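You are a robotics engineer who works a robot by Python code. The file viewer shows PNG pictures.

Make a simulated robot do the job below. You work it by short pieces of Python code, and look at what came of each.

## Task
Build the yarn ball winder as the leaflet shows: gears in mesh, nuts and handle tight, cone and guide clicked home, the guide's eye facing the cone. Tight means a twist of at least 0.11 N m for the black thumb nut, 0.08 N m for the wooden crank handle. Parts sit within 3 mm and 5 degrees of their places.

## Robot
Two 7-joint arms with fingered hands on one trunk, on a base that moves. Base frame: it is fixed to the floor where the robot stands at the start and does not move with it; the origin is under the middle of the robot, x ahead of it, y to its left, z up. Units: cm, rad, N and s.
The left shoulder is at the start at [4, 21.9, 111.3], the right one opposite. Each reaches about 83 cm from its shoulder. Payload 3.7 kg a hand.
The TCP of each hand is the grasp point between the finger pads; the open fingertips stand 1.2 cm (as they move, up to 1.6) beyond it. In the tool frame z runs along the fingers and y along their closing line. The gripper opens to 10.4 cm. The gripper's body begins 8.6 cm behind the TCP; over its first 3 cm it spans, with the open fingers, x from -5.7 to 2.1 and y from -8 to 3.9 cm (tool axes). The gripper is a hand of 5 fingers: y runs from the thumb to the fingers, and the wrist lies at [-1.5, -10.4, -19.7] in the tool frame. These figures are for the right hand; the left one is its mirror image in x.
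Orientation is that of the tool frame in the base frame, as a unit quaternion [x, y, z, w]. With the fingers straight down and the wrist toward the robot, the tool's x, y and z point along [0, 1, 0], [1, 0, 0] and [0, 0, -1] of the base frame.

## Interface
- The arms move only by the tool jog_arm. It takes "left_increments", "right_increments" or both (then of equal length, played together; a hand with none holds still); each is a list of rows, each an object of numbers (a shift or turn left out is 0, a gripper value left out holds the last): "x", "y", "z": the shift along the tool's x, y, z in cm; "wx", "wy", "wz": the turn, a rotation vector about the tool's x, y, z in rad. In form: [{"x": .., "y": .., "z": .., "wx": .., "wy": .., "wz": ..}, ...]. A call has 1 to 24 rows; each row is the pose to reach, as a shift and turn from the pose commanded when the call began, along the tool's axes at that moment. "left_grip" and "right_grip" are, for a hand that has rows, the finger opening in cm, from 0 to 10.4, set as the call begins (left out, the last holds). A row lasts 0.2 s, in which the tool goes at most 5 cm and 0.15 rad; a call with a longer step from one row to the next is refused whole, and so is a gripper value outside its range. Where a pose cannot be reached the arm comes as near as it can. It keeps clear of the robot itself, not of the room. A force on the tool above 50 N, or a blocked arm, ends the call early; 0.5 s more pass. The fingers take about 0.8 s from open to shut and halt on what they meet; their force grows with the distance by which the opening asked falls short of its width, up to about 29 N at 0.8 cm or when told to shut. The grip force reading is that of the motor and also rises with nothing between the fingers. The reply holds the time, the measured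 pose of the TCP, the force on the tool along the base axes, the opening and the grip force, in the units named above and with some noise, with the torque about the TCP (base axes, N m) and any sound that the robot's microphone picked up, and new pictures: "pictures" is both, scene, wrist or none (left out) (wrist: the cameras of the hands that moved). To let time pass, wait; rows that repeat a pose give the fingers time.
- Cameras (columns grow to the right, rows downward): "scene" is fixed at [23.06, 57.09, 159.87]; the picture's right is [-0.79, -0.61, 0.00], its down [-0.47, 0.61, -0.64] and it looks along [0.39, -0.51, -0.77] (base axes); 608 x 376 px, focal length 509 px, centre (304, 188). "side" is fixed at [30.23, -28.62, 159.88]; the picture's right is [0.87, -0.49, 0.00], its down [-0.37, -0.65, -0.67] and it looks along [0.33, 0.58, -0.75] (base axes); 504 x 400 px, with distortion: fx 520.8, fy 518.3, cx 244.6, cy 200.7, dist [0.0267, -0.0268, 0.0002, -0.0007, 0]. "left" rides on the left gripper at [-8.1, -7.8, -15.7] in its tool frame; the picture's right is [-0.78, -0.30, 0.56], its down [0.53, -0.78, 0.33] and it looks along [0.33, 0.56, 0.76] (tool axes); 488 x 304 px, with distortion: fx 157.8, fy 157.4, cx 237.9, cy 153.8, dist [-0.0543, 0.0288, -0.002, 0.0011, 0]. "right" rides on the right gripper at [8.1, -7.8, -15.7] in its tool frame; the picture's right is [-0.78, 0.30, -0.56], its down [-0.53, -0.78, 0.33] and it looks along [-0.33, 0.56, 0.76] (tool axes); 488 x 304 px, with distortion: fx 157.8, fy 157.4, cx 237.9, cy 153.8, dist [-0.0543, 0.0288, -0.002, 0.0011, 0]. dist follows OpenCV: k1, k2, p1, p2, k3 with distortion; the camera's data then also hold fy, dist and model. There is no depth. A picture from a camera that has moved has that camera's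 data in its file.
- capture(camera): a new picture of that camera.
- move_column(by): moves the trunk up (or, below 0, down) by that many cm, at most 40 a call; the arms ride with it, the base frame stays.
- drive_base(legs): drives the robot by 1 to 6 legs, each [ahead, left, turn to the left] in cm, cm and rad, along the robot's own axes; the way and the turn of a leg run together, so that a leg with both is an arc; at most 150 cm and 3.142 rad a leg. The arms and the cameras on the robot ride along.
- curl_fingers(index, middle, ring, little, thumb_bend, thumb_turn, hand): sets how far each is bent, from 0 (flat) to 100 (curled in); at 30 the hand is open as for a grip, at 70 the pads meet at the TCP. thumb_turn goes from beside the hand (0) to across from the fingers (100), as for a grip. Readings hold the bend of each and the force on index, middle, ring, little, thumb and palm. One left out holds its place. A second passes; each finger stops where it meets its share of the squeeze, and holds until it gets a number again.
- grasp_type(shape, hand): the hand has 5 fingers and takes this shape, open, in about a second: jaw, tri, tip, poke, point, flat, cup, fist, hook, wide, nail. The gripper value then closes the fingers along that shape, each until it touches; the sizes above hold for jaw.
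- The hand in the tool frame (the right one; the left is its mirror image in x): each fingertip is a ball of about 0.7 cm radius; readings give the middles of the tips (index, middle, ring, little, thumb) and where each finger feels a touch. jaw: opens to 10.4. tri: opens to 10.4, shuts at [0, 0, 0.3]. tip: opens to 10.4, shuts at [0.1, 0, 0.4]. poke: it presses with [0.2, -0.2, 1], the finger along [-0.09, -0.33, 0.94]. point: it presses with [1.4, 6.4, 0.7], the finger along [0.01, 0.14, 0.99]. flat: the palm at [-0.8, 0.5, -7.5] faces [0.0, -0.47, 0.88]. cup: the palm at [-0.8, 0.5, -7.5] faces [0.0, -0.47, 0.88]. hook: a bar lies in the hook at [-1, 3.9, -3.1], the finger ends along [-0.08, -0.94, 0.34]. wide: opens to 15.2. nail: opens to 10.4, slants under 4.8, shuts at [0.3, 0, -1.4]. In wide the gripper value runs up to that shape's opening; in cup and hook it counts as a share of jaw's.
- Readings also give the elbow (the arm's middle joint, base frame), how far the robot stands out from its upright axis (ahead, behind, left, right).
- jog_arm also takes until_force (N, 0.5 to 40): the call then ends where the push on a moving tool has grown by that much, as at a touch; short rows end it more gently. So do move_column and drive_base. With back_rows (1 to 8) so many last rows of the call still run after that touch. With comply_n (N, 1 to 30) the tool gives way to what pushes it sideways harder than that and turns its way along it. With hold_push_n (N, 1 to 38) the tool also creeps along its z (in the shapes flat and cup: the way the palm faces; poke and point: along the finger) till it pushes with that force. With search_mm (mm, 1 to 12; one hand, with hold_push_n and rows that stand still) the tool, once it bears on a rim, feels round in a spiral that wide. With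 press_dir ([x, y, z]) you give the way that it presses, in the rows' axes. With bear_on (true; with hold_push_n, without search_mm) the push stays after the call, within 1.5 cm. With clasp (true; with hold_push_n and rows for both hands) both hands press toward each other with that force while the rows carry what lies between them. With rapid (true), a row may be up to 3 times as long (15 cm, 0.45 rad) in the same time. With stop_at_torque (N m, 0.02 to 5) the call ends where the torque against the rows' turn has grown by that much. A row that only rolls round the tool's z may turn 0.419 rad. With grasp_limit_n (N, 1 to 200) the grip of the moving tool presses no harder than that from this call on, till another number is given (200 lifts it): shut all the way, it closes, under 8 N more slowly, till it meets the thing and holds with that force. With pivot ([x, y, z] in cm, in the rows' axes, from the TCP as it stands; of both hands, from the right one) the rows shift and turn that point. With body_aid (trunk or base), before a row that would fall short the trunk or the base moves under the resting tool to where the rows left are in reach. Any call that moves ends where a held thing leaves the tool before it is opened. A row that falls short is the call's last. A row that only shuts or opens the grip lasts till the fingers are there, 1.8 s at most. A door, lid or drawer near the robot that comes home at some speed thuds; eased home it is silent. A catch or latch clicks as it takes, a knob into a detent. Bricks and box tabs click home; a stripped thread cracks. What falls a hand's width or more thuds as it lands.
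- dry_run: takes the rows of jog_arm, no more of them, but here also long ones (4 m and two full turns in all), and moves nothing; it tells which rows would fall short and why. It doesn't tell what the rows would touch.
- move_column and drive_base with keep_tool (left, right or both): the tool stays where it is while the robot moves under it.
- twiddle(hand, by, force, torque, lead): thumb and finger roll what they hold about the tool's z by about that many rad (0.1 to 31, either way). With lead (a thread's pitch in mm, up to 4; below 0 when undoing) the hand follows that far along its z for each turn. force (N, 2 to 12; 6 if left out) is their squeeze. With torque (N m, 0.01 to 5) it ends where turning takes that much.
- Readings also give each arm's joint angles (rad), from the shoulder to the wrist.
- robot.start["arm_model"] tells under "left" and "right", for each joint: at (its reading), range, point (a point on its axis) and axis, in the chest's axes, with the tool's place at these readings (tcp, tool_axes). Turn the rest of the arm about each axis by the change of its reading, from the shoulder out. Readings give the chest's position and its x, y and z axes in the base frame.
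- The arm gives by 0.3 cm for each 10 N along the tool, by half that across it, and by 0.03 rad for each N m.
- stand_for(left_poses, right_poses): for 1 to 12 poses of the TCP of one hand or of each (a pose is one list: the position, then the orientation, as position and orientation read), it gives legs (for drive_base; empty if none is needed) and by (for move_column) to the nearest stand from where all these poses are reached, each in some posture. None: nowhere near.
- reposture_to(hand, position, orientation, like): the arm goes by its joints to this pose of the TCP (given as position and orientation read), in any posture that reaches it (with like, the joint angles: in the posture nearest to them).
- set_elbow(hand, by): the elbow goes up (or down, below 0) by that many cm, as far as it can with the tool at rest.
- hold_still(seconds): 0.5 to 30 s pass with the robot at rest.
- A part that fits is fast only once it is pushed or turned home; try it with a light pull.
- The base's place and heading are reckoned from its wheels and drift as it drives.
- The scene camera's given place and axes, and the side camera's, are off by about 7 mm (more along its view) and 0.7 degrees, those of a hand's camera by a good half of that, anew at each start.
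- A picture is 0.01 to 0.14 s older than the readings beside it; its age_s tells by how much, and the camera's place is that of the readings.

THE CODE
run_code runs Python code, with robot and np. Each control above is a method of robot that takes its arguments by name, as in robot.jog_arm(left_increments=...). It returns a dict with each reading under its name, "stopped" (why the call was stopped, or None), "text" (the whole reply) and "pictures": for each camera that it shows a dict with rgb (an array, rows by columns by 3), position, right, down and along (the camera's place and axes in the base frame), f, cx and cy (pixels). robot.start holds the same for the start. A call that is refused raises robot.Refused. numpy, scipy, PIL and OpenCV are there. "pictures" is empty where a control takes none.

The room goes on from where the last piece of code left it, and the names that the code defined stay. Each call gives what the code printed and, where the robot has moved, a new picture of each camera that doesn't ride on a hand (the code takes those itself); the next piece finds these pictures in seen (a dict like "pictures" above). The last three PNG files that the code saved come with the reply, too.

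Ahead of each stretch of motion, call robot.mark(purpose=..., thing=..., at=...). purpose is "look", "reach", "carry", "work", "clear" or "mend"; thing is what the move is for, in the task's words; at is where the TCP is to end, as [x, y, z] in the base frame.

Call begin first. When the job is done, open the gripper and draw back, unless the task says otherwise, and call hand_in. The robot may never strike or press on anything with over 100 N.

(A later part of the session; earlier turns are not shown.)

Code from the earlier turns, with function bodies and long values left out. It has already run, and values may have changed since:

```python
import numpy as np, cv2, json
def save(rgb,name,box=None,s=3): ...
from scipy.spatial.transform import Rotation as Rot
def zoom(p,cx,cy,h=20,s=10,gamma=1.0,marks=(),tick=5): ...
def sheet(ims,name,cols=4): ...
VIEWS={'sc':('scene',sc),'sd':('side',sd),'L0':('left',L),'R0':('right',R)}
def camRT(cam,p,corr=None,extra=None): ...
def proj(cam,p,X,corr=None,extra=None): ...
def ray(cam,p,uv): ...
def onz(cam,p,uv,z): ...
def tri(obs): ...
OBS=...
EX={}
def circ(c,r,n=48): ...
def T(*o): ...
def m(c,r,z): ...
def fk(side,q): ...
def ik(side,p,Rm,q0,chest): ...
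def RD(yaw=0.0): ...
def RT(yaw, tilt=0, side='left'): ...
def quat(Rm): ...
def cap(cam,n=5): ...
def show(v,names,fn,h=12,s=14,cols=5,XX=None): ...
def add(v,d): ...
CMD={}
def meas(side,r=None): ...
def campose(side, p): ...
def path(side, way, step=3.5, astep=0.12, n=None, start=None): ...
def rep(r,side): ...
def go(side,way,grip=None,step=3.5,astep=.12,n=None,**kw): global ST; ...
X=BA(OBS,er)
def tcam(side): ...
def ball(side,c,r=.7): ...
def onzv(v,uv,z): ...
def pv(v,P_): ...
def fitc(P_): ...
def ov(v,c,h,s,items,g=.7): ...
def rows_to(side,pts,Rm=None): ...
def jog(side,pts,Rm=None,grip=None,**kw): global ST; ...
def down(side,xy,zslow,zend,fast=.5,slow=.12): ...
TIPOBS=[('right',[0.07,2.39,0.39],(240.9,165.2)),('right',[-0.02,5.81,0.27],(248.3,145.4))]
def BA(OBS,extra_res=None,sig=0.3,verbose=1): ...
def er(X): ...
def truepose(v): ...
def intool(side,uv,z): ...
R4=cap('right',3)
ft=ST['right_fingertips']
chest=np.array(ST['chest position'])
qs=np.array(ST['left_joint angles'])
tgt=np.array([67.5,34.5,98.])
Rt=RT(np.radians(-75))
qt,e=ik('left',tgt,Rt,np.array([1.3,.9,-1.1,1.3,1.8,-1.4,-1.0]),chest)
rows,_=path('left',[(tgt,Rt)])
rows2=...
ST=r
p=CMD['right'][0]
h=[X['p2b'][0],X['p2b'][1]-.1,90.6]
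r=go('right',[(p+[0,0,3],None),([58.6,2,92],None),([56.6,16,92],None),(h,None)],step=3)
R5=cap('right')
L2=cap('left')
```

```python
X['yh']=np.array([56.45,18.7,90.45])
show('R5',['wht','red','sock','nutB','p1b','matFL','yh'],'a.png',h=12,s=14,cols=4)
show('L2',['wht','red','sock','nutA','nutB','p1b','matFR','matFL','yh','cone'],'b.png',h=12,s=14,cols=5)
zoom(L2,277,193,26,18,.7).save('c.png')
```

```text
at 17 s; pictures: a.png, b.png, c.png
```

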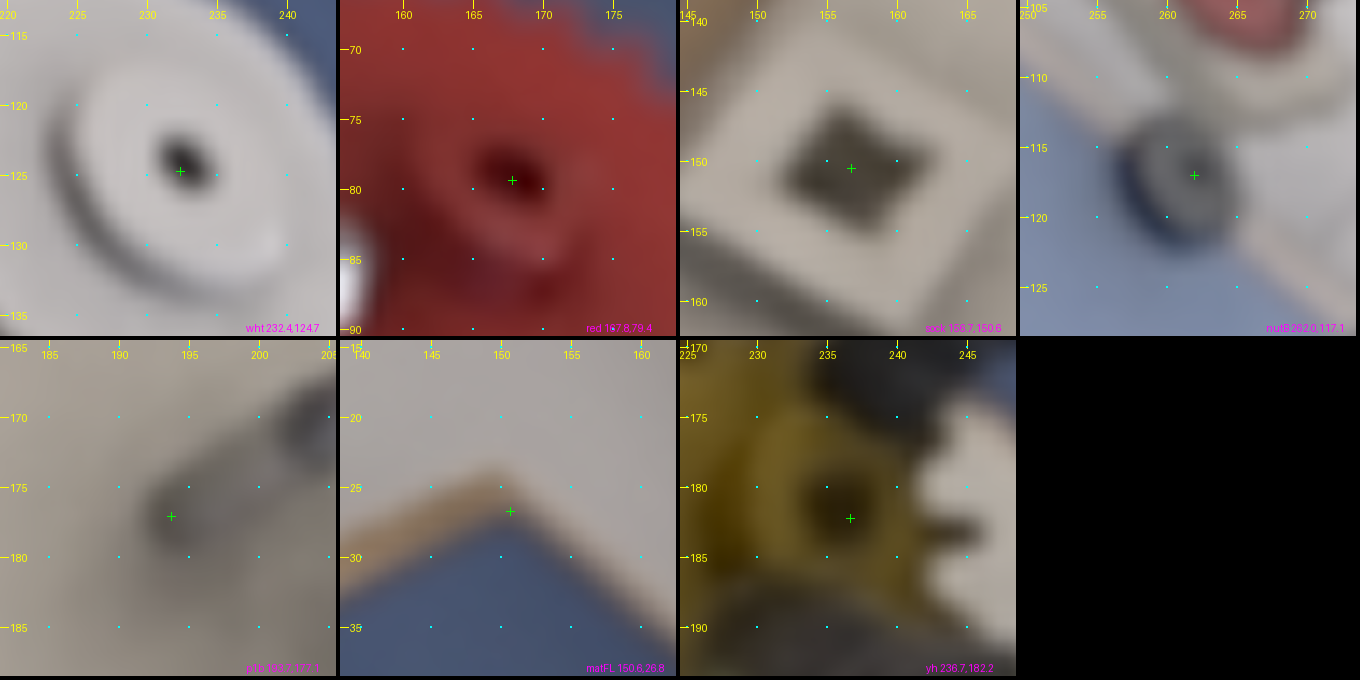

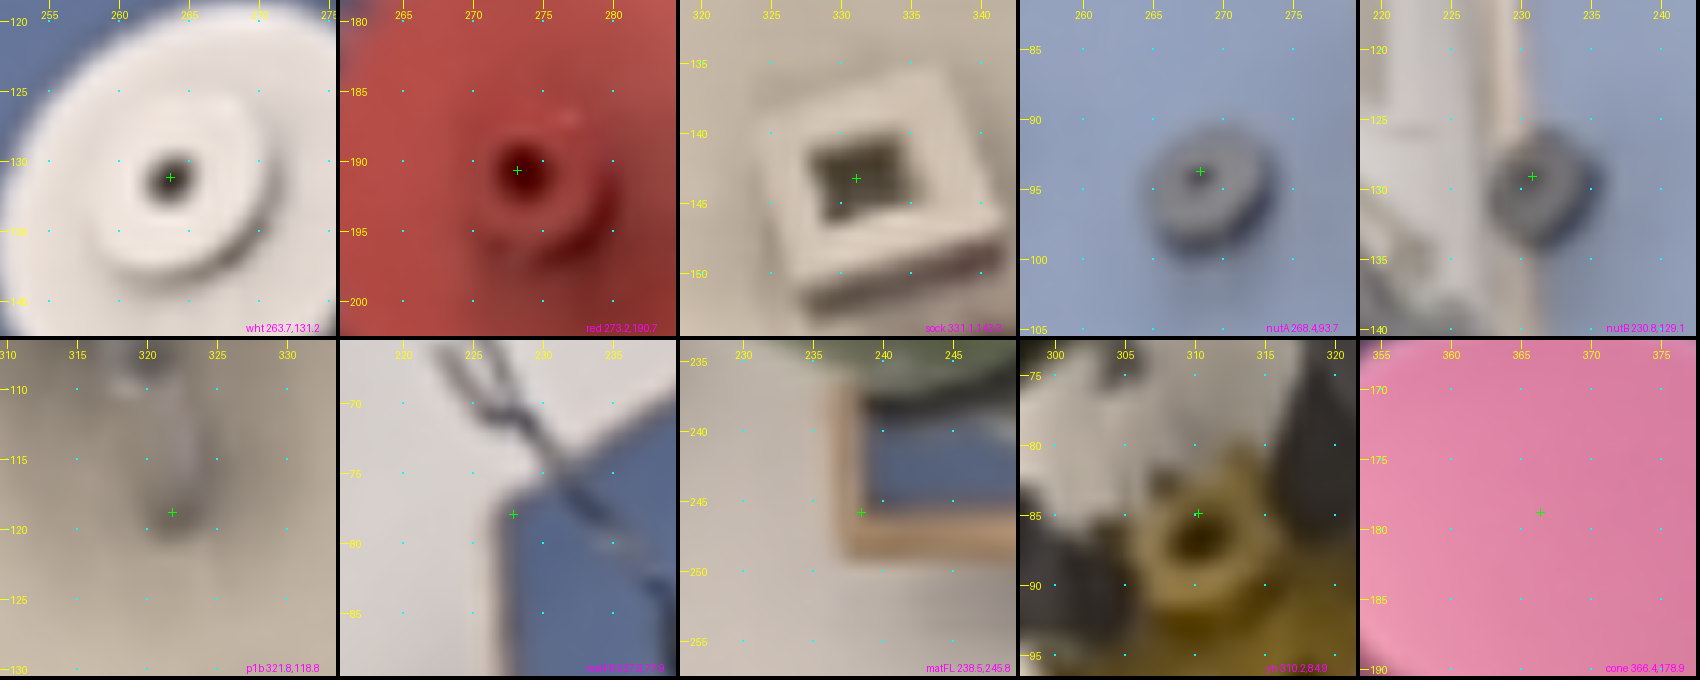

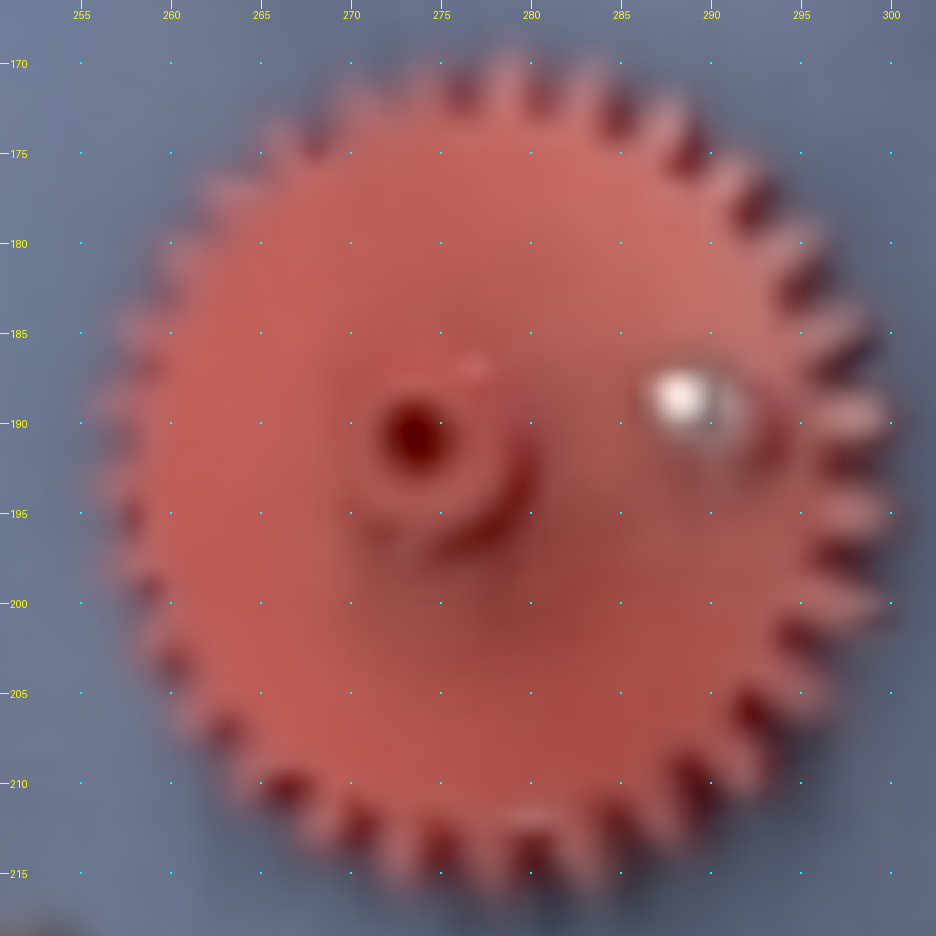

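```python
add('R5',{'wht':(232.7,124.2),'red':(167.8,79.1),'sock':(157.1,150.7),'nutB':(262.2,116.8),'p1b':(194.4,177.2),'matFL':(150.2,27.3),'yh':(235.9,181.4)})
add('L2',{'wht':(263.7,131.3),'red':(273.6,190.8),'sock':(331.3,143.2),'nutA':(268.3,94.1),'nutB':(230.6,129.4),'p1b':(321.9,118.8),'matFR':(227.3,77.2),'matFL':(238.5,246.0),'yh':(310.3,86.6)})
BA(OBS,er)
p,Rm=truepose('R5');print(p,Rm.T@(X['yh']-p),CMD['right'][0],ST['right_position'])
def samp(v,P_):
    u=pv(v,P_).astype(np.float32);return cv2.remap(VIEWS[v][1]['f32'],u[...,0],u[...,1],cv2.INTER_CUBIC)
def teeth(v,c,z,rs,Ns,w=(1,0,-1),ang=None):
    a=np.radians(np.arange(0,360,1.0) if ang is None else ang)
    P_=np.stack([c[0]+np.outer(rs,np.cos(a)),c[1]+np.outer(rs,np.sin(a)),np.full((len(rs),len(a)),z)],-1)
    s=(samp(v,P_)@np.array(w,float)).mean(0);s=s-np.convolve(np.r_[s[-15:],s,s[:15]],np.ones(31)/31,'valid') if ang is None else s-s.mean()
    out=[]
    for N in Ns:
        F=(s*np.exp(1j*N*a)).mean();out.append((N,round(abs(F),2),round(np.degrees(np.angle(F))/N%(360/N),1)))
    return out
for v in('L2','R5','sd','sc','R1'): print(v,teeth(v,X['red'],83.7,np.linspace(4.1,4.4,4),range(27,33),w=(1,0,0)))
print('yel',teeth('R5',X['yh'],X['yh'][2]-1.05,np.linspace(1.95,2.2,4),[14],w=(1,0,-1)),teeth('L2',X['yh'],X['yh'][2]-1.05,np.linspace(1.95,2.2,4),[14],w=(1,0,-1)))
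sheet([ov('R5',X['yh']-[0,0,1],24,14,[m(X['yh'],2.35,X['yh'][2]-1.05),m(X['yh'],2.35,X['yh'][2]-1.85),m(X['yh'],.8,X['yh'][2])]),ov('L2',X['yh']-[0,0,1],24,14,[m(X['yh'],2.35,X['yh'][2]-1.05),m(X['yh'],2.35,X['yh'][2]-1.85),m(X['yh'],.8,X['yh'][2])])],'a.png',2)
```

```text
cost 27.425879304023645
scene [ 0.4595 -0.4623 -0.7299  0.0041  0.0016 -0.0057]
side [ 0.481  -0.4968 -0.1142  0.0084  0.0028  0.0054]
left [-0.0967 -0.0275  0.4289 -0.0052  0.0048  0.0009]
right [-0.067   0.1974  0.515  -0.0019 -0.0006  0.0056]
yel [59.05 -2.27 84.77] [0.09 0.08 0.1 ] {}
nutA [65.23  9.46 84.14] [0.09 0.07 0.12] {}
nutB [77.25 14.71 84.15] [0.11 0.09 0.12] {}
wht [67.52 20.96 86.36] [0.1  0.08 0.12] {}
red [68.3  33.33 84.97] [0.11 0.11 0.13] {}
sock [56.64 28.15 86.21] [0.1  0.09 0.12] {}
cone [55.07 35.87 92.09] [0.11 0.12 0.14] {}
matFR [77.8  -8.01 82.7 ] [0.13 0.1  0.14] {'L2': [0.3, 0.5]}
matFL [78.56 42.43 82.67] [0.15 0.14 0.14] {}
leafTL [ 95.6   37.83 106.48] [0.19 0.16 0.17] {}
p1b [56.5  22.39 84.95] [0.09 0.08 0.12] {}
p2b [56.47 18.75 84.93] [0.09 0.08 0.12] {}
p3b [56.44 12.42 84.96] [0.09 0.08 0.12] {}
yh [56.56 18.78 90.22] [0.09 0.11 0.15] {}
{'L0': [-0.02, 0.05, -0.01], 'R0': [-0.03, 0.1, -0.02], 'R1': [-0.02, 0.05, -0.04], 'L1': [0.01, 0.0, 0.0], 'R2': [-0.05, -0.01, 0.04], 'R3': [0.06, -0.05, 0.0], 'R5': [-0.04, 0.01, 0.02], 'L2': [-0.01, -0.01, 0.01]}
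[56.48775445 18.77730749 90.5854871 ] [-0.00107697  0.07430023  0.36484555] [56.45566181 18.65047426 90.6       ] [56.39, 18.61, 90.53]
L2 [(27, np.float64(2.64), np.float64(1.5)), (28, np.float64(10.37), np.float64(6.5)), (29, np.float64(3.48), np.float64(12.3)), (30, np.float64(1.04), np.float64(6.1)), (31, np.float64(0.04), np.float64(8.8)), (32, np.float64(0.46), np.float64(0.7))]
R5 [(27, np.float64(3.44), np.float64(12.7)), (28, np.float64(5.17), np.float64(6.3)), (29, np.float64(0.89), np.float64(7.3)), (30, np.float64(1.45), np.float64(7.4)), (31, np.float64(0.42), np.float64(5.1)), (32, np.float64(0.31), np.float64(10.9))]
sd [(27, np.float64(3.39), np.float64(11.0)), (28, np.float64(5.26), np.float64(6.5)), (29, np.float64(0.43), np.float64(6.1)), (30, np.float64(1.32), np.float64(10.4)), (31, np.float64(0.38), np.float64(0.4)), (32, np.float64(0.28), np.float64(6.5))]
sc [(27, np.float64(6.73), np.float64(0.8)), (28, np.float64(19.13), np.float64(6.3)), (29, np.float64(0.44), np.float64(7.2)), (30, np.float64(0.77), np.float64(10.2)), (31, np.float64(0.89), np.float64(2.3)), (32, np.float64(0.15), np.float64(9.8))]
R1 [(27, np.float64(2.02), np.float64(11.3)), (28, np.float64(8.04), np.float64(6.4)), (29, np.float64(0.6), np.float64(11.5)), (30, np.float64(3.62), np.float64(8.0)), (31, np.float64(0.87), np.float64(10.8)), (32, np.float64(0.37), np.float64(1.8))]
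yel [(14, np.float64(3.28), np.float64(15.0))] [(14, np.float64(1.11), np.float64(13.8))]
at 17 s; pictures: a.png
```

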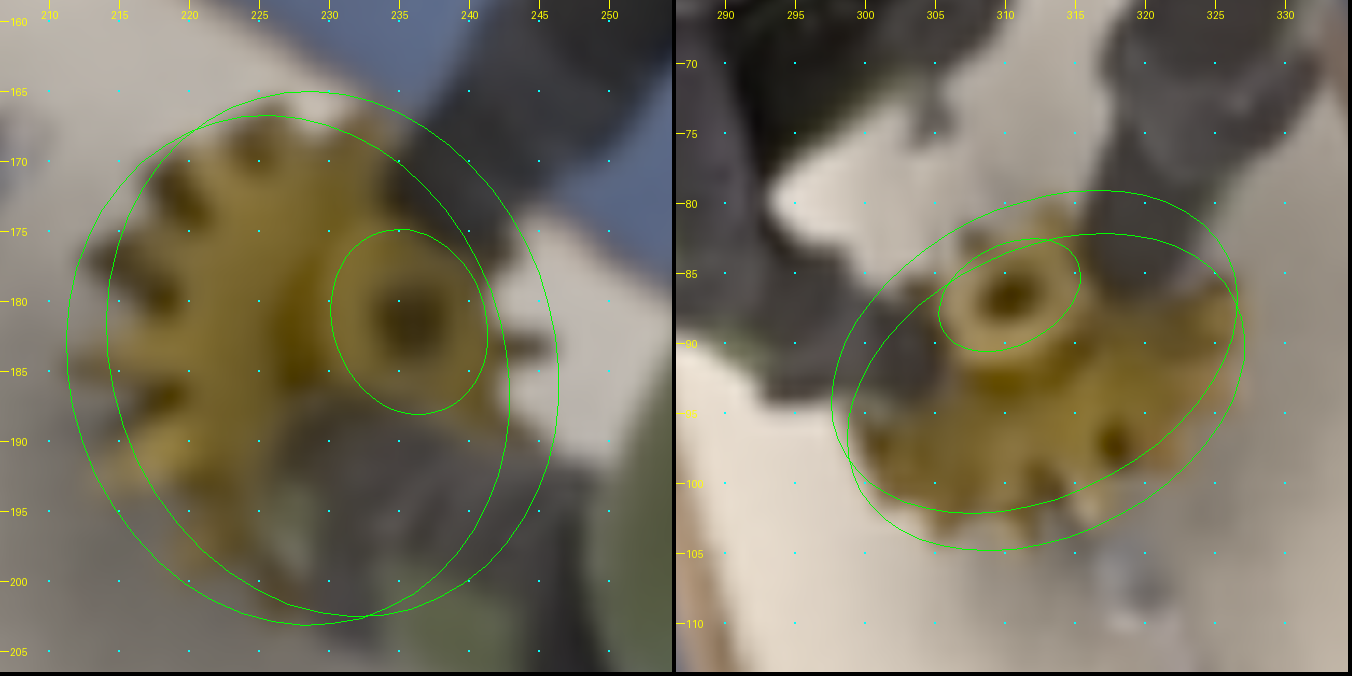

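```python
p=CMD['right'][0];xy=[p[0]-.05,p[1]-.06]
robot.mark(purpose='carry',thing='yellow gear',at=xy+[87.1])
pts=down('right',xy,89.5,86.8,fast=.4,slow=.18)
r=jog('right',pts,until_force=3)
R6=cap('right',3);VIEWS['R6']=('right',R6);L3=cap('left',3);VIEWS['L3']=('left',L3);EX['L3']=EX['L2'].copy()
sheet([zoom(R6,225,180,28,12,.7),zoom(L3,315,98,28,12,.7,[pv('L3',m(X['p2b'],2.35,85.75)),pv('L3',m(X['p2b'],.8,86.8))])],'a.png',2)
```

```text
t=21.8 stop=stopped in row 19 (right hand): the force on the tool changed by as much as was asked; the commanded pose now lies on the row's line, as far along as the tool got right pos [56.32, 18.62, 87.22] F [0.4, 0.5, 2.0] M [0.02, -0.04, 0.0] w 1.53 gf 5.4 ff [6.0, 0.0, 0.0, 0.1, 4.8, 0.0]
  > ["right joints allow a turn about the tool's z of: [0.349, -1.222]", "stopped in row 19 (right hand): the force on the tool changed by as much as was asked; the commanded pose now lies on the row's line, as far along as the tool got", 'right_touch: [[0.11, 0.89, 0.47], -, -, -, [0.1, -0.96, 0.3]]']
at 22 s; pictures: scene, side, a.png
```

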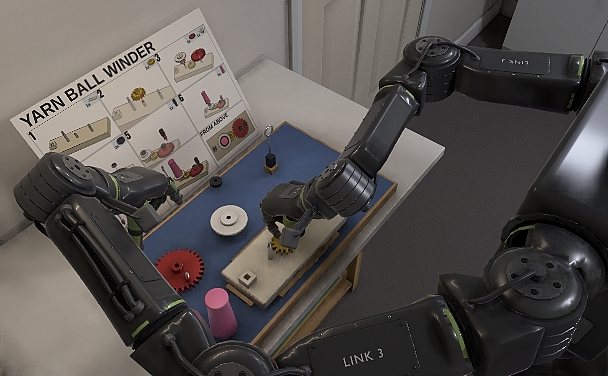

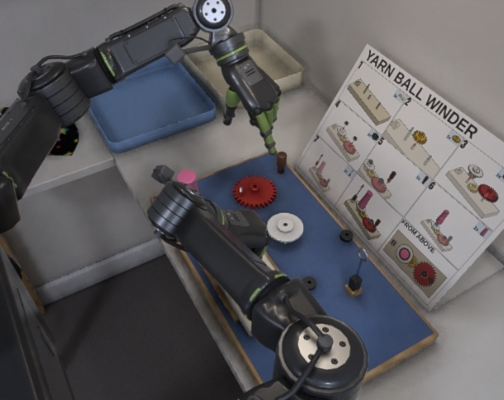

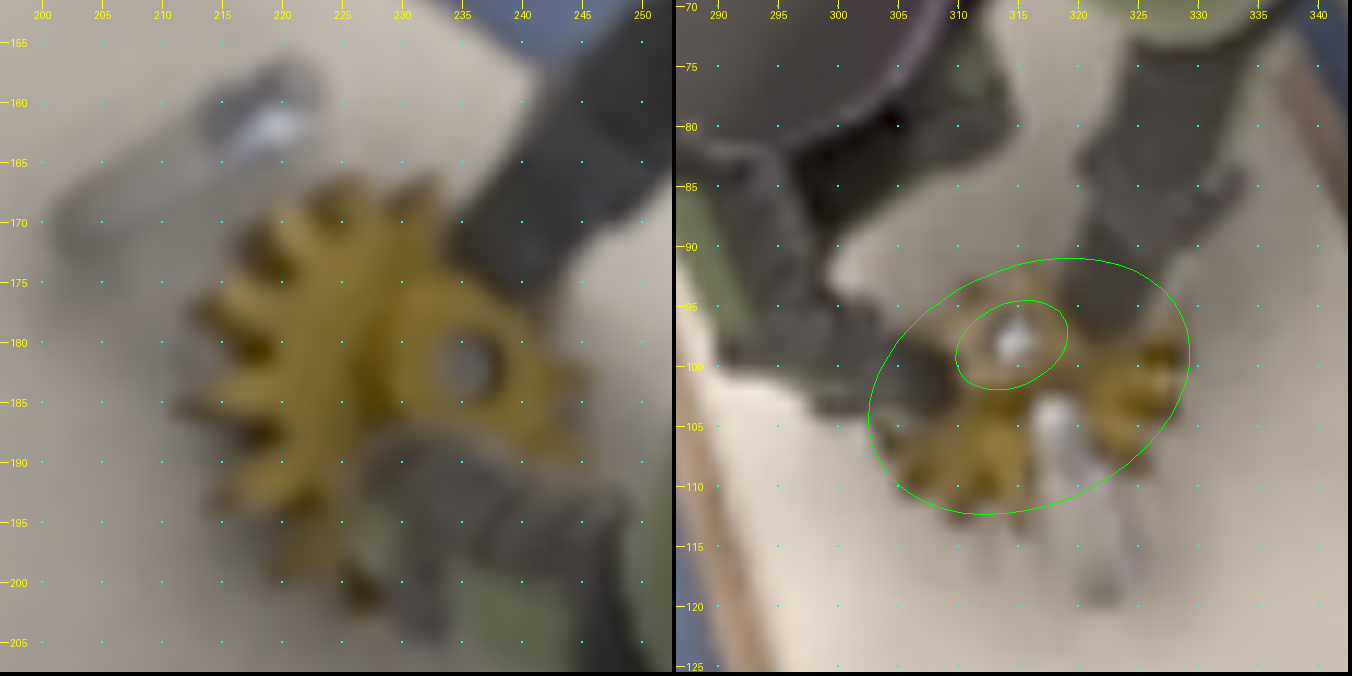

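```python
p=CMD['right'][0]
robot.mark(purpose='clear',thing='yellow gear',at=[60,-14,100])
r=jog('right',[p+[0,0,.03],p+[0,0,.08],p+[0,0,.15]],grip=3.2)
r=go('right',[(p+[0,0,6.5],None),([57.5,4,98],None),([60,-14,100],RD(.3))],step=4)
h=[X['red'][0],X['red'][1],88.8]
robot.mark(purpose='reach',thing='red gear',at=h)
r=go('left',[(h,None)],grip=3.2,step=3)
print(r['left_fingertips'])
L4=cap('left');VIEWS['L4']=('left',L4)
sd2=cap('side');VIEWS['sd2']=('side',sd2);sc2=cap('scene');VIEWS['sc2']=('scene',sc2)
save(L4['rgb'],'a.png',None,3)
X['y2']=np.array([56.47,18.75,86.8]);X['hnd']=T(('sc',(130.0,242.3)),('sd',(281.6,154.6)))
ft=ST['left_fingertips']
sheet(show('L4',['wht','red','sock','nutA','nutB','p1b','matFL','y2'],None,h=14,s=12)+[zoom(L4,240,185,28,6,.5,[ball('left',ft[0]),ball('left',ft[4])])],'b.png',5)
sheet([ov(v,X['y2']-[0,0,1],20,14,[m(X['y2'],2.35,85.75),m(X['y2'],.8,86.8)]) for v in('sd2','sc2','L4')],'c.png',3)
for v in('sd2','sc2','L4'): print(v,teeth(v,X['y2'],85.75,np.linspace(1.95,2.2,4),[14],w=(1,0,-1)))
```

```text
t=23.6 stop=None right pos [56.37, 18.42, 87.29] F [0.7, 0.2, -0.4] M [0.02, -0.02, -0.03] w 3.18 gf 0.1 ff [0.0, 0.0, 0.0, 0.0, 0.1, 0.0]
  > ["right joints allow a turn about the tool's z of: [0.349, -1.222]"]
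t=27.0 stop=None right pos [60.13, -13.98, 99.8] F [-0.6, 1.1, 0.0] M [-0.01, -0.01, 0.04] w 3.18 gf 0.1 ff [0.0, 0.1, 0.1, 0.0, 0.0, 0.1]
  > ["right joints allow a turn about the tool's z of: [5.585, -0.524]"]
t=28.4 stop=None left pos [68.43, 33.37, 88.7] F [0.4, -0.2, 0.4] M [0.01, 0.0, 0.0] w 3.07 gf 0.0 ff [0.0, 0.0, 0.0, 0.0, 0.0, 0.1]
  > ["left joints allow a turn about the tool's z of: [1.047, -4.189]"]
[[-0.1, 1.68, 0.26], [0.91, -0.48, -4.74], [2.47, -0.71, -5.65], [3.71, -0.77, -6.27], [-0.03, -1.99, 0.29]]
sd2 [(14, np.float64(3.92), np.float64(17.7))]
sc2 [(14, np.float64(5.28), np.float64(19.1))]
L4 [(14, np.float64(2.53), np.float64(17.2))]
at 28 s; pictures: scene, side, a.png, b.png, c.png
```

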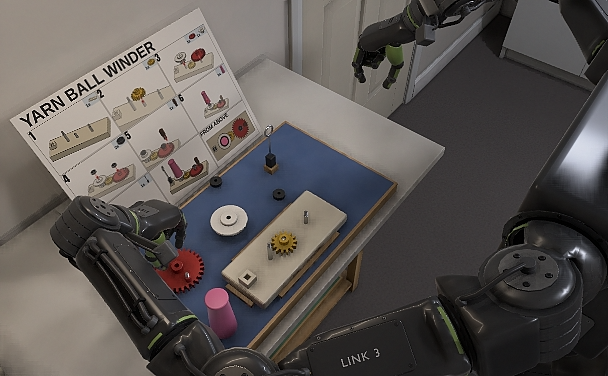

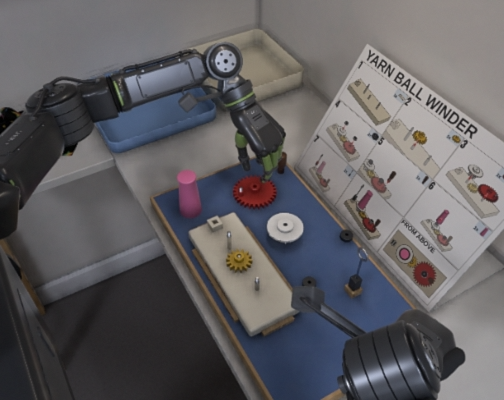

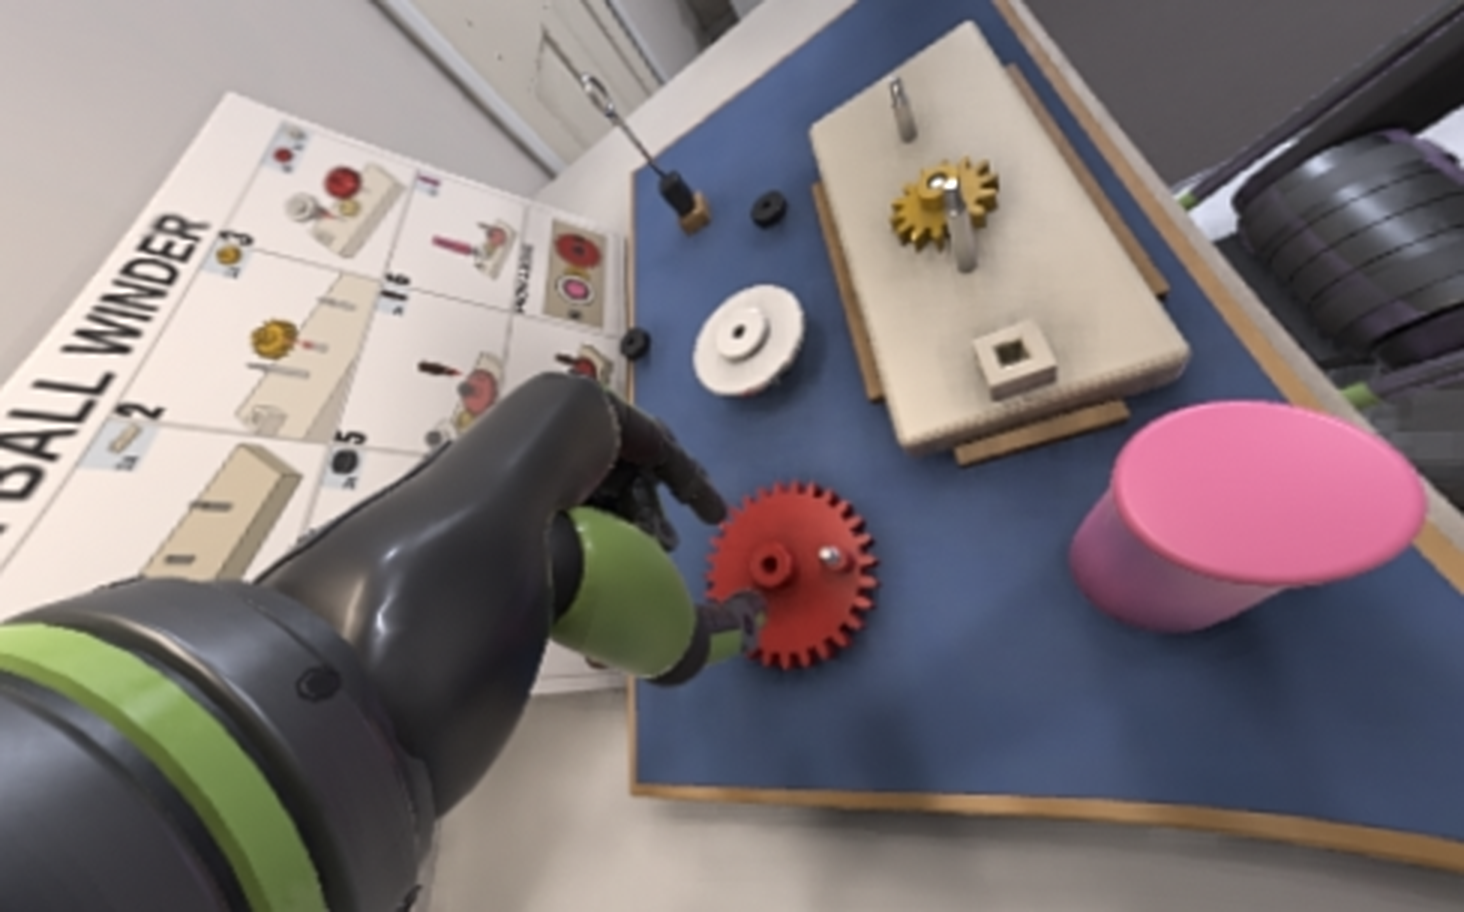

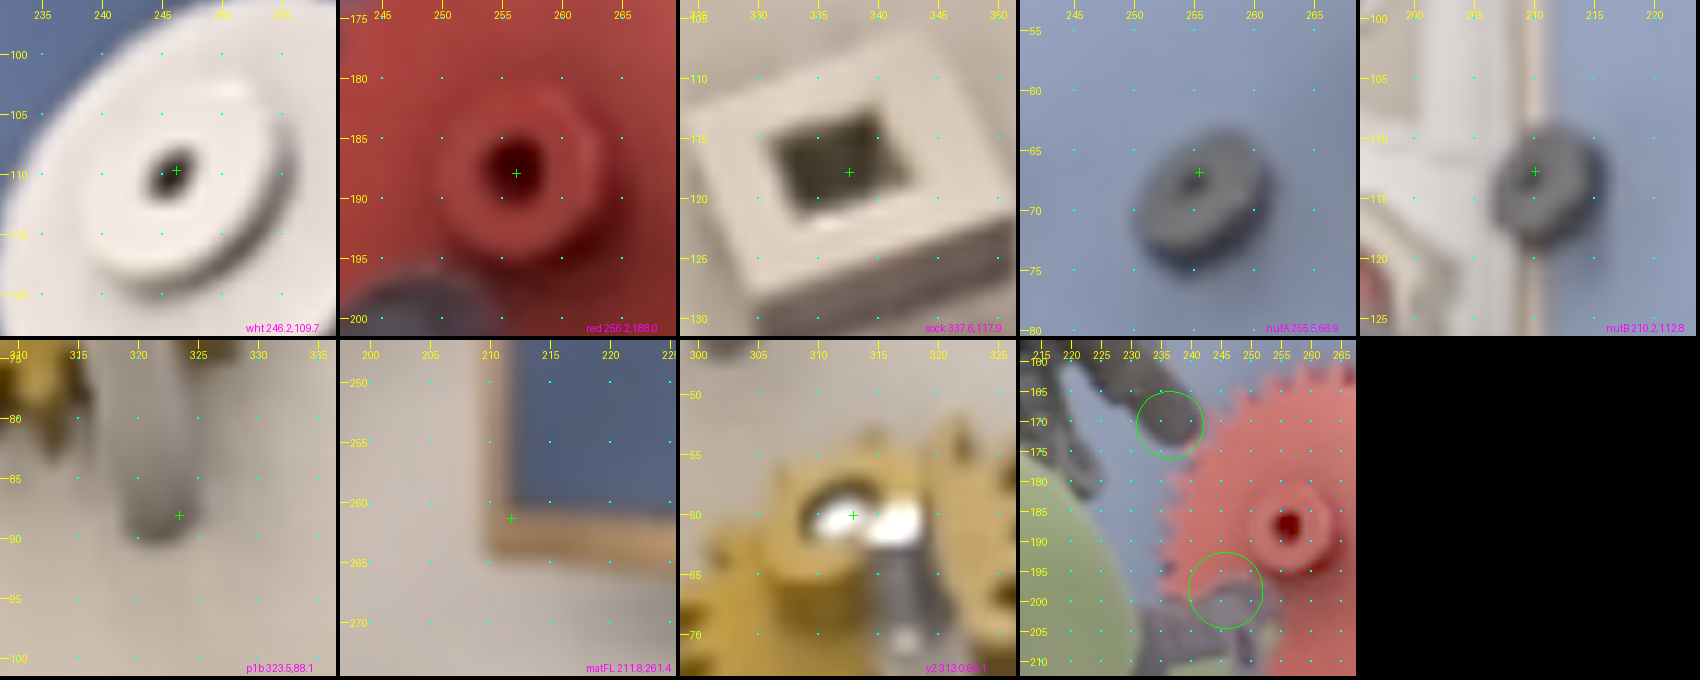

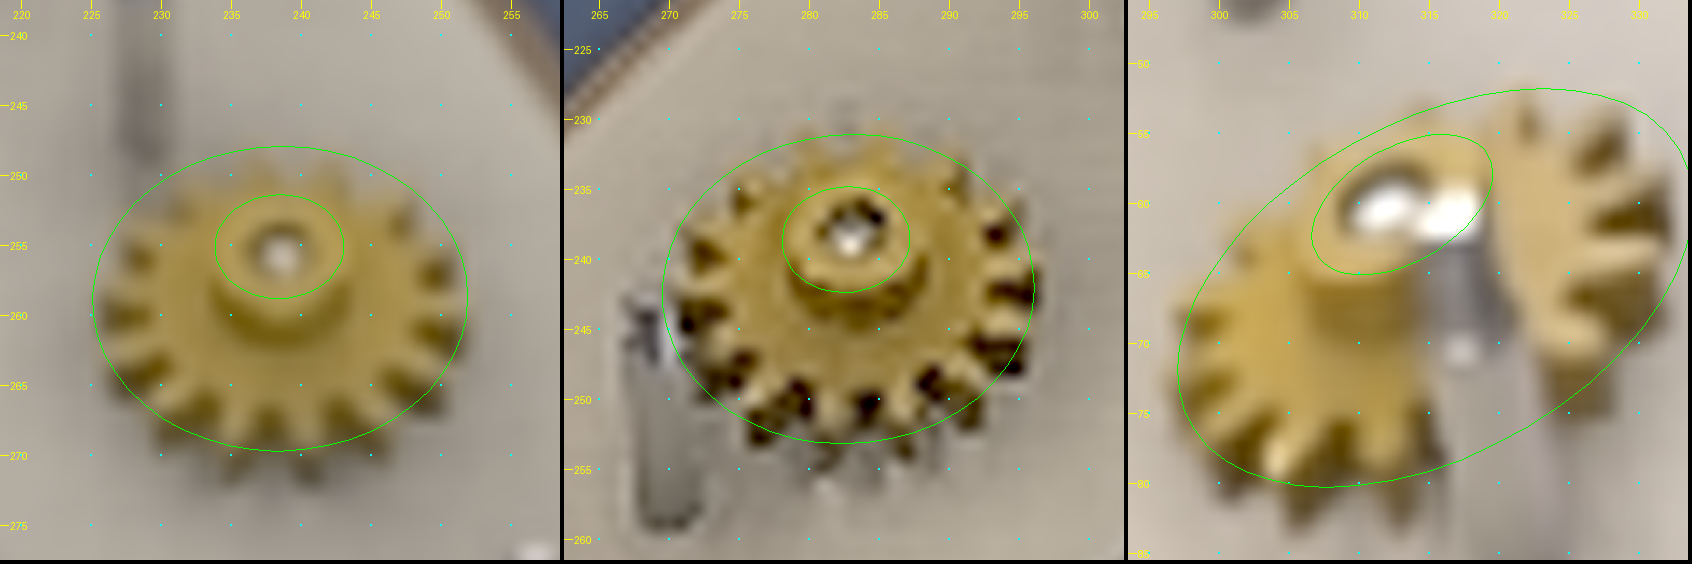

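```python
add('L4',{'wht':(245.8,110.1),'red':(256.0,187.6),'sock':(336.7,117.4),'nutA':(255.0,67.6),'nutB':(210.0,113.4),'p1b':(321.8,88.2),'matFL':(211.6,260.4)})
X['yel2']=X['y2'].copy()
add('L4',{'yel2':(311.9,60.0)});add('sd2',{'yel2':(238.6,255.4)});add('sc2',{'yel2':(283.0,238.1)})
def er(X): return [(X['nutA'][2]-X['nutB'][2])/.03,(X['matFR'][2]-X['matFL'][2])/.05,(X['p1b'][2]-X['p2b'][2])/.05,(X['p1b'][2]-X['p3b'][2])/.05,(X['yel'][2]-1.03-83.68)/.12,(X['yel2'][0]-X['p2b'][0])/.04,(X['yel2'][1]-X['p2b'][1])/.04]
BA(OBS,er)
p,Rm=truepose('L4');print(p,Rm.T@(X['red']-p),CMD['left'][0],Rot.from_matrix(CMD['left'][1].T@Rm).as_rotvec())
for v in('sd2','sc2','L4'): print(v,teeth(v,X['yel2'],X['yel2'][2]-1.05,np.linspace(1.95,2.2,4),[14],w=(1,0,-1)),teeth(v,X['yel2'],X['yel2'][2]-1.05,np.linspace(1.9,2.15,4),[14],w=(1,1,0)))
sheet([ov('L4',X['red']-[0,0,1],34,12,[m(X['red'],4.5,83.72),m(X['red'],.9,X['red'][2]),m(X['red'],.9,83.72)])],'a.png',1)
```

```text
cost 33.743126401353585
scene [ 0.5134 -0.4353 -0.7205  0.0045  0.0011 -0.0057]
side [ 0.4646 -0.6079 -0.1872  0.0071  0.0031  0.0055]
left [-0.0515 -0.0027  0.3671 -0.0044  0.004   0.0012]
right [-0.0666  0.2033  0.5328 -0.0018 -0.0004  0.0053]
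yel [59.06 -2.29 84.76] [0.08 0.08 0.1 ] {}
nutA [65.26  9.45 84.1 ] [0.08 0.07 0.11] {}
nutB [77.29 14.7  84.11] [0.1  0.08 0.12] {}
wht [67.53 20.95 86.33] [0.09 0.08 0.11] {}
red [68.31 33.32 84.94] [0.1  0.1  0.12] {}
sock [56.61 28.13 86.23] [0.09 0.09 0.12] {}
cone [55.07 35.86 92.09] [0.11 0.11 0.14] {}
matFR [77.83 -8.05 82.67] [0.13 0.1  0.13] {'L2': [0.3, 0.6]}
matFL [78.58 42.41 82.65] [0.14 0.13 0.13] {}
leafTL [ 95.62  37.82 106.46] [0.18 0.15 0.16] {}
p1b [56.51 22.37 84.94] [0.08 0.08 0.11] {'L4': [0.5, 0.1]}
p2b [56.46 18.71 84.93] [0.08 0.08 0.12] {}
p3b [56.45 12.4  84.94] [0.08 0.07 0.12] {}
yh [56.56 18.77 90.22] [0.09 0.1  0.15] {}
yel2 [56.46 18.68 86.83] [0.08 0.08 0.11] {}
{'L0': [-0.01, 0.03, 0.02], 'R0': [-0.01, 0.1, -0.04], 'R1': [-0.01, 0.05, -0.05], 'L1': [0.01, -0.0, 0.02], 'R2': [-0.04, -0.0, 0.04], 'R3': [0.07, -0.05, 0.01], 'R5': [-0.04, 0.02, 0.03], 'L2': [-0.02, -0.03, 0.06], 'L4': [0.01, 0.03, -0.08]}
[68.58816933 33.26024679 88.79150618] [-0.24784807 -0.13775413  3.8518194 ] [68.30317461 33.3347685  88.8       ] [-0.00047178 -0.00186018 -0.00223234]
sd2 [(14, np.float64(4.07), np.float64(17.7))] [(14, np.float64(24.47), np.float64(18.1))]
sc2 [(14, np.float64(8.01), np.float64(18.4))] [(14, np.float64(33.47), np.float64(18.7))]
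L4 [(14, np.float64(6.43), np.float64(17.2))] [(14, np.float64(20.14), np.float64(17.0))]
at 28 s; pictures: a.png
```

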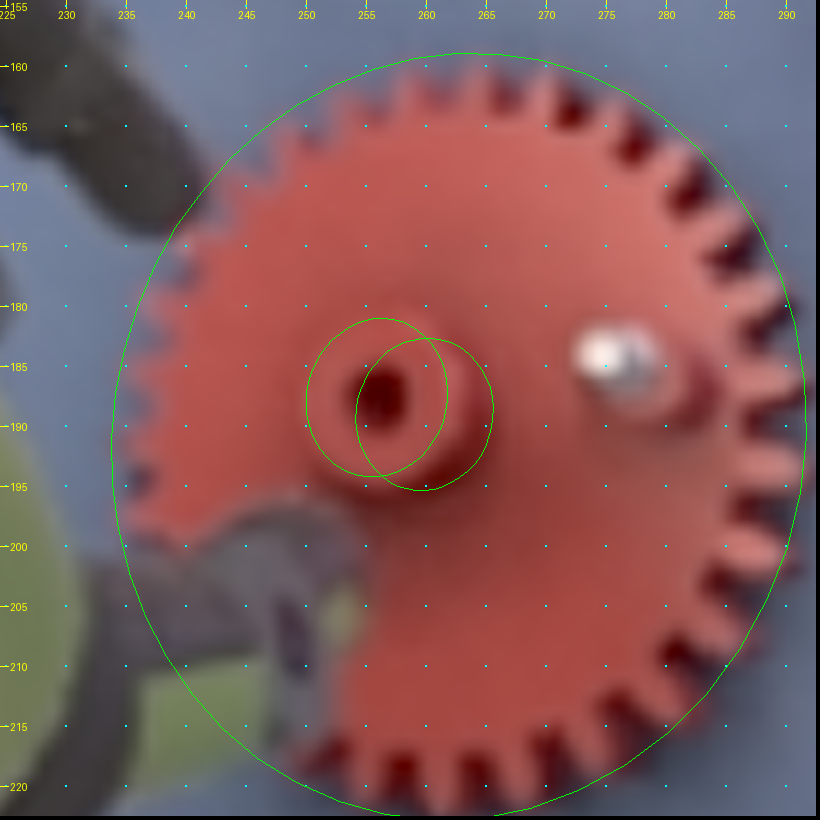

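```python
p0,R0_=CMD['left'];xy=(p0+R0_@np.array([-.15,-.1,0]))[:2].tolist()
robot.mark(purpose='reach',thing='red gear',at=xy+[84.9])
r=jog('left',down('left',xy,85.5,84.9,fast=.5,slow=.15),until_force=2.0)
print(r['left_fingertips'])
L5=cap('left',3);VIEWS['L5']=('left',L5);ft=ST['left_fingertips']
sheet([zoom(L5,240,183,28,14,.55,[ball('left',ft[0]),ball('left',ft[4]),proj('left',tcam('left'),[-.08,-.05,0.0])])]+show('L5',['wht','sock','nutA','nutB','yel2'],None,h=14,s=12),'a.png',3)
print(campose('left',L5)[0])
```

```text
t=30.9 stop=None left pos [68.07, 33.18, 85.0] F [-0.2, -0.5, 0.6] M [0.04, 0.05, 0.01] w 3.09 gf 0.1 ff [0.1, 0.1, 0.0, 0.0, 0.9, 0.1]
  > ["left joints allow a turn about the tool's z of: [1.047, -4.189]", 'left_touch: [-, -, -, -, [-0.39, -2.85, 1.15]]']
[[-0.05, 2.2, 0.42], [0.86, -0.41, -4.74], [2.48, -0.6, -5.52], [3.55, -0.81, -6.23], [-0.04, -2.4, 0.35]]
[68.3511002  33.15114971 85.07521845]
at 31 s; pictures: scene, side
```

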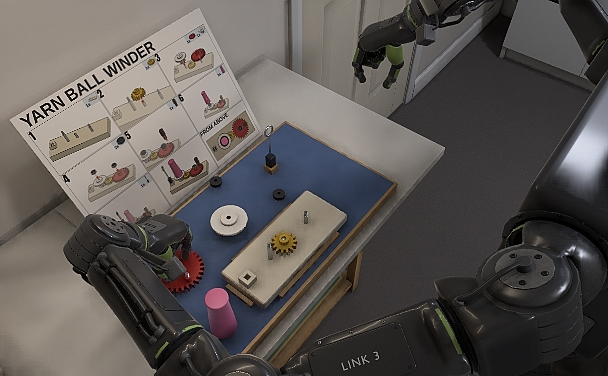

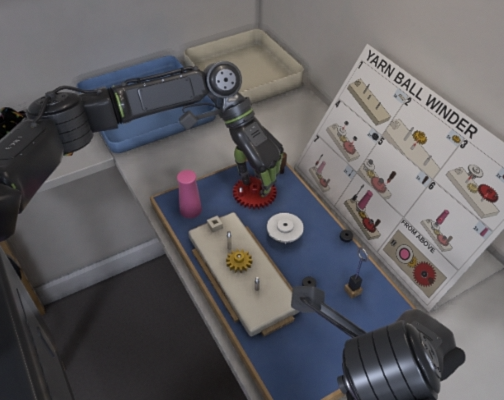

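```python
zoom(L5,240,183,28,14,.55,[ball('left',ft[0]),ball('left',ft[4]),proj('left',tcam('left'),[-.08,-.05,0.0])]).save('a.png')
_=show('L5',['wht','sock','nutA','nutB','yel2'],'b.png',h=14,s=12)
```

```text
at 31 s; pictures: a.png, b.png
```

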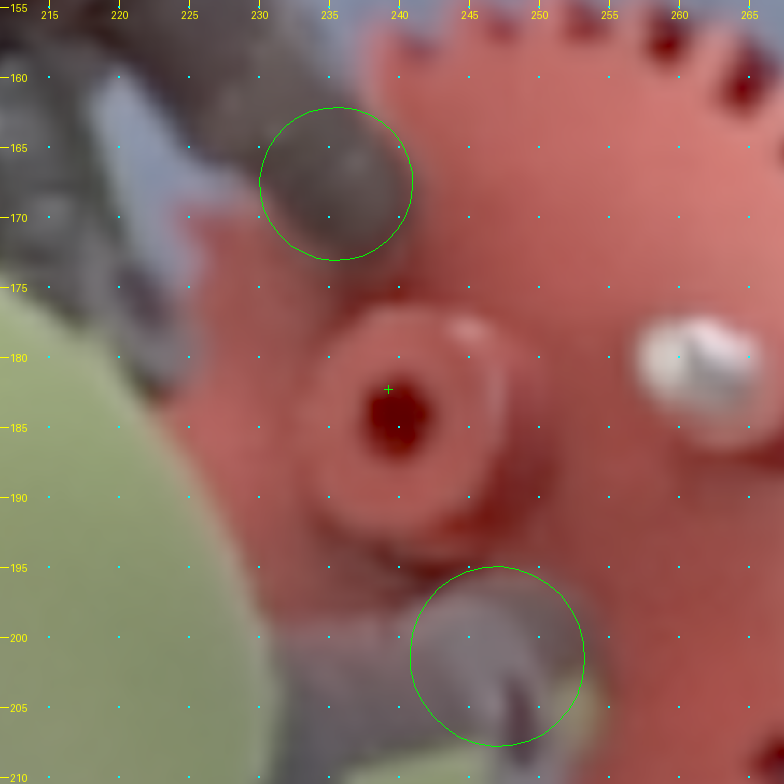

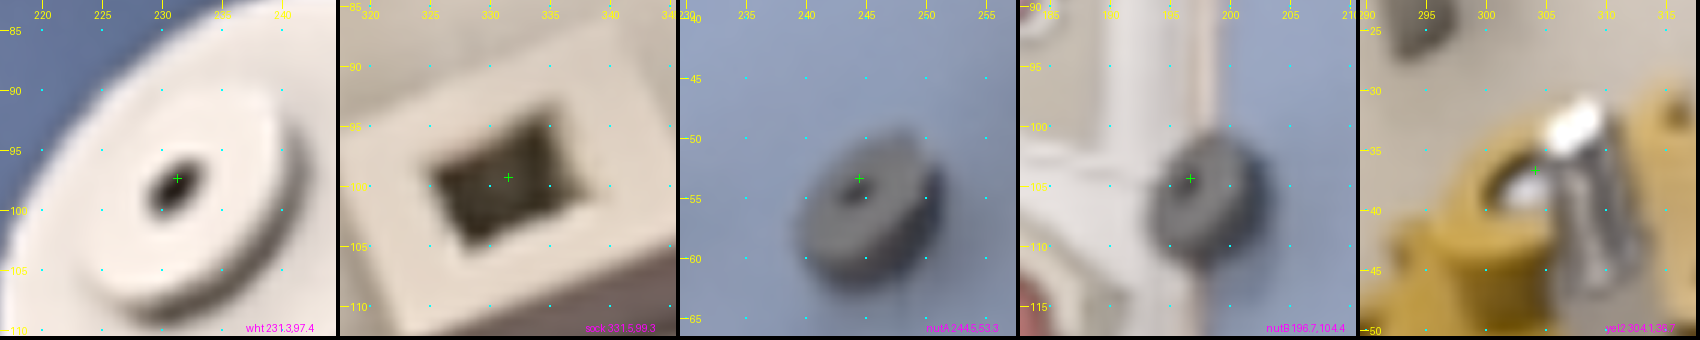

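```python
add('L5',{'wht':(231.1,98.2),'sock':(331.3,99.5),'nutA':(244.0,54.5),'nutB':(196.3,105.0),'red':(239.9,184.2)})
TIPOBS.append(('left',[-0.05,2.2,0.42],(235.5,167.4)))
p0,R0_=CMD['left'];p=p0+R0_@np.array([0,-.15,-.05])
robot.mark(purpose='reach',thing='red gear',at=p.tolist())
r=jog('left',[p]*6,grip=0,grasp_limit_n=14)
if r['left_gripper_force']>6:
    h=[X['p3b'][0]-.1,X['p3b'][1]+.05,91.5]
    robot.mark(purpose='carry',thing='red gear',at=h)
    r=go('left',[(p+[0,0,4],None),([66.5,26,92.5],RT(-.7)),([61,15,92.5],RT(0.05)),(h,RT(np.radians(12.4)))],step=2.6,astep=.11)
    print(r['left_fingertips'])
    L6=cap('left');VIEWS['L6']=('left',L6);sd3=cap('side');VIEWS['sd3']=('side',sd3);R7=cap('right');VIEWS['R7']=('right',R7);sc3=cap('scene');VIEWS['sc3']=('scene',sc3)
    save(L6['rgb'],'a.png',None,3);save(R7['rgb'],'b.png',None,3)
```

```text
t=32.5 stop=None left pos [68.05, 33.25, 84.99] F [-1.0, 0.2, 1.7] M [0.04, 0.02, -0.02] w 1.68 gf 14.3 ff [12.8, 0.1, 0.1, 0.0, 14.8, 0.0]
  > ["left joints allow a turn about the tool's z of: [1.047, -4.189]", 'left_touch: [[0.03, 1.04, 0.51], -, -, -, [-0.01, -1.09, 0.45]]']
t=37.9 stop=None left pos [56.36, 12.38, 91.45] F [-0.4, -0.5, 0.0] M [-0.02, -0.04, -0.02] w 1.5 gf 13.7 ff [12.8, 0.1, 0.1, 0.1, 12.6, 0.0]
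  > ["left joints allow a turn about the tool's z of: [4.538, -1.745]", 'left_touch: [[-0.01, 1.07, 0.44], -, -, -, [0.1, -0.93, 0.34]]']
[[-0.04, 1.43, 0.43], [0.89, -0.27, -5.87], [2.48, -0.38, -6.63], [3.66, -0.49, -7.12], [0.01, -1.32, 0.27]]
at 38 s; pictures: scene, side, a.png, b.png
```

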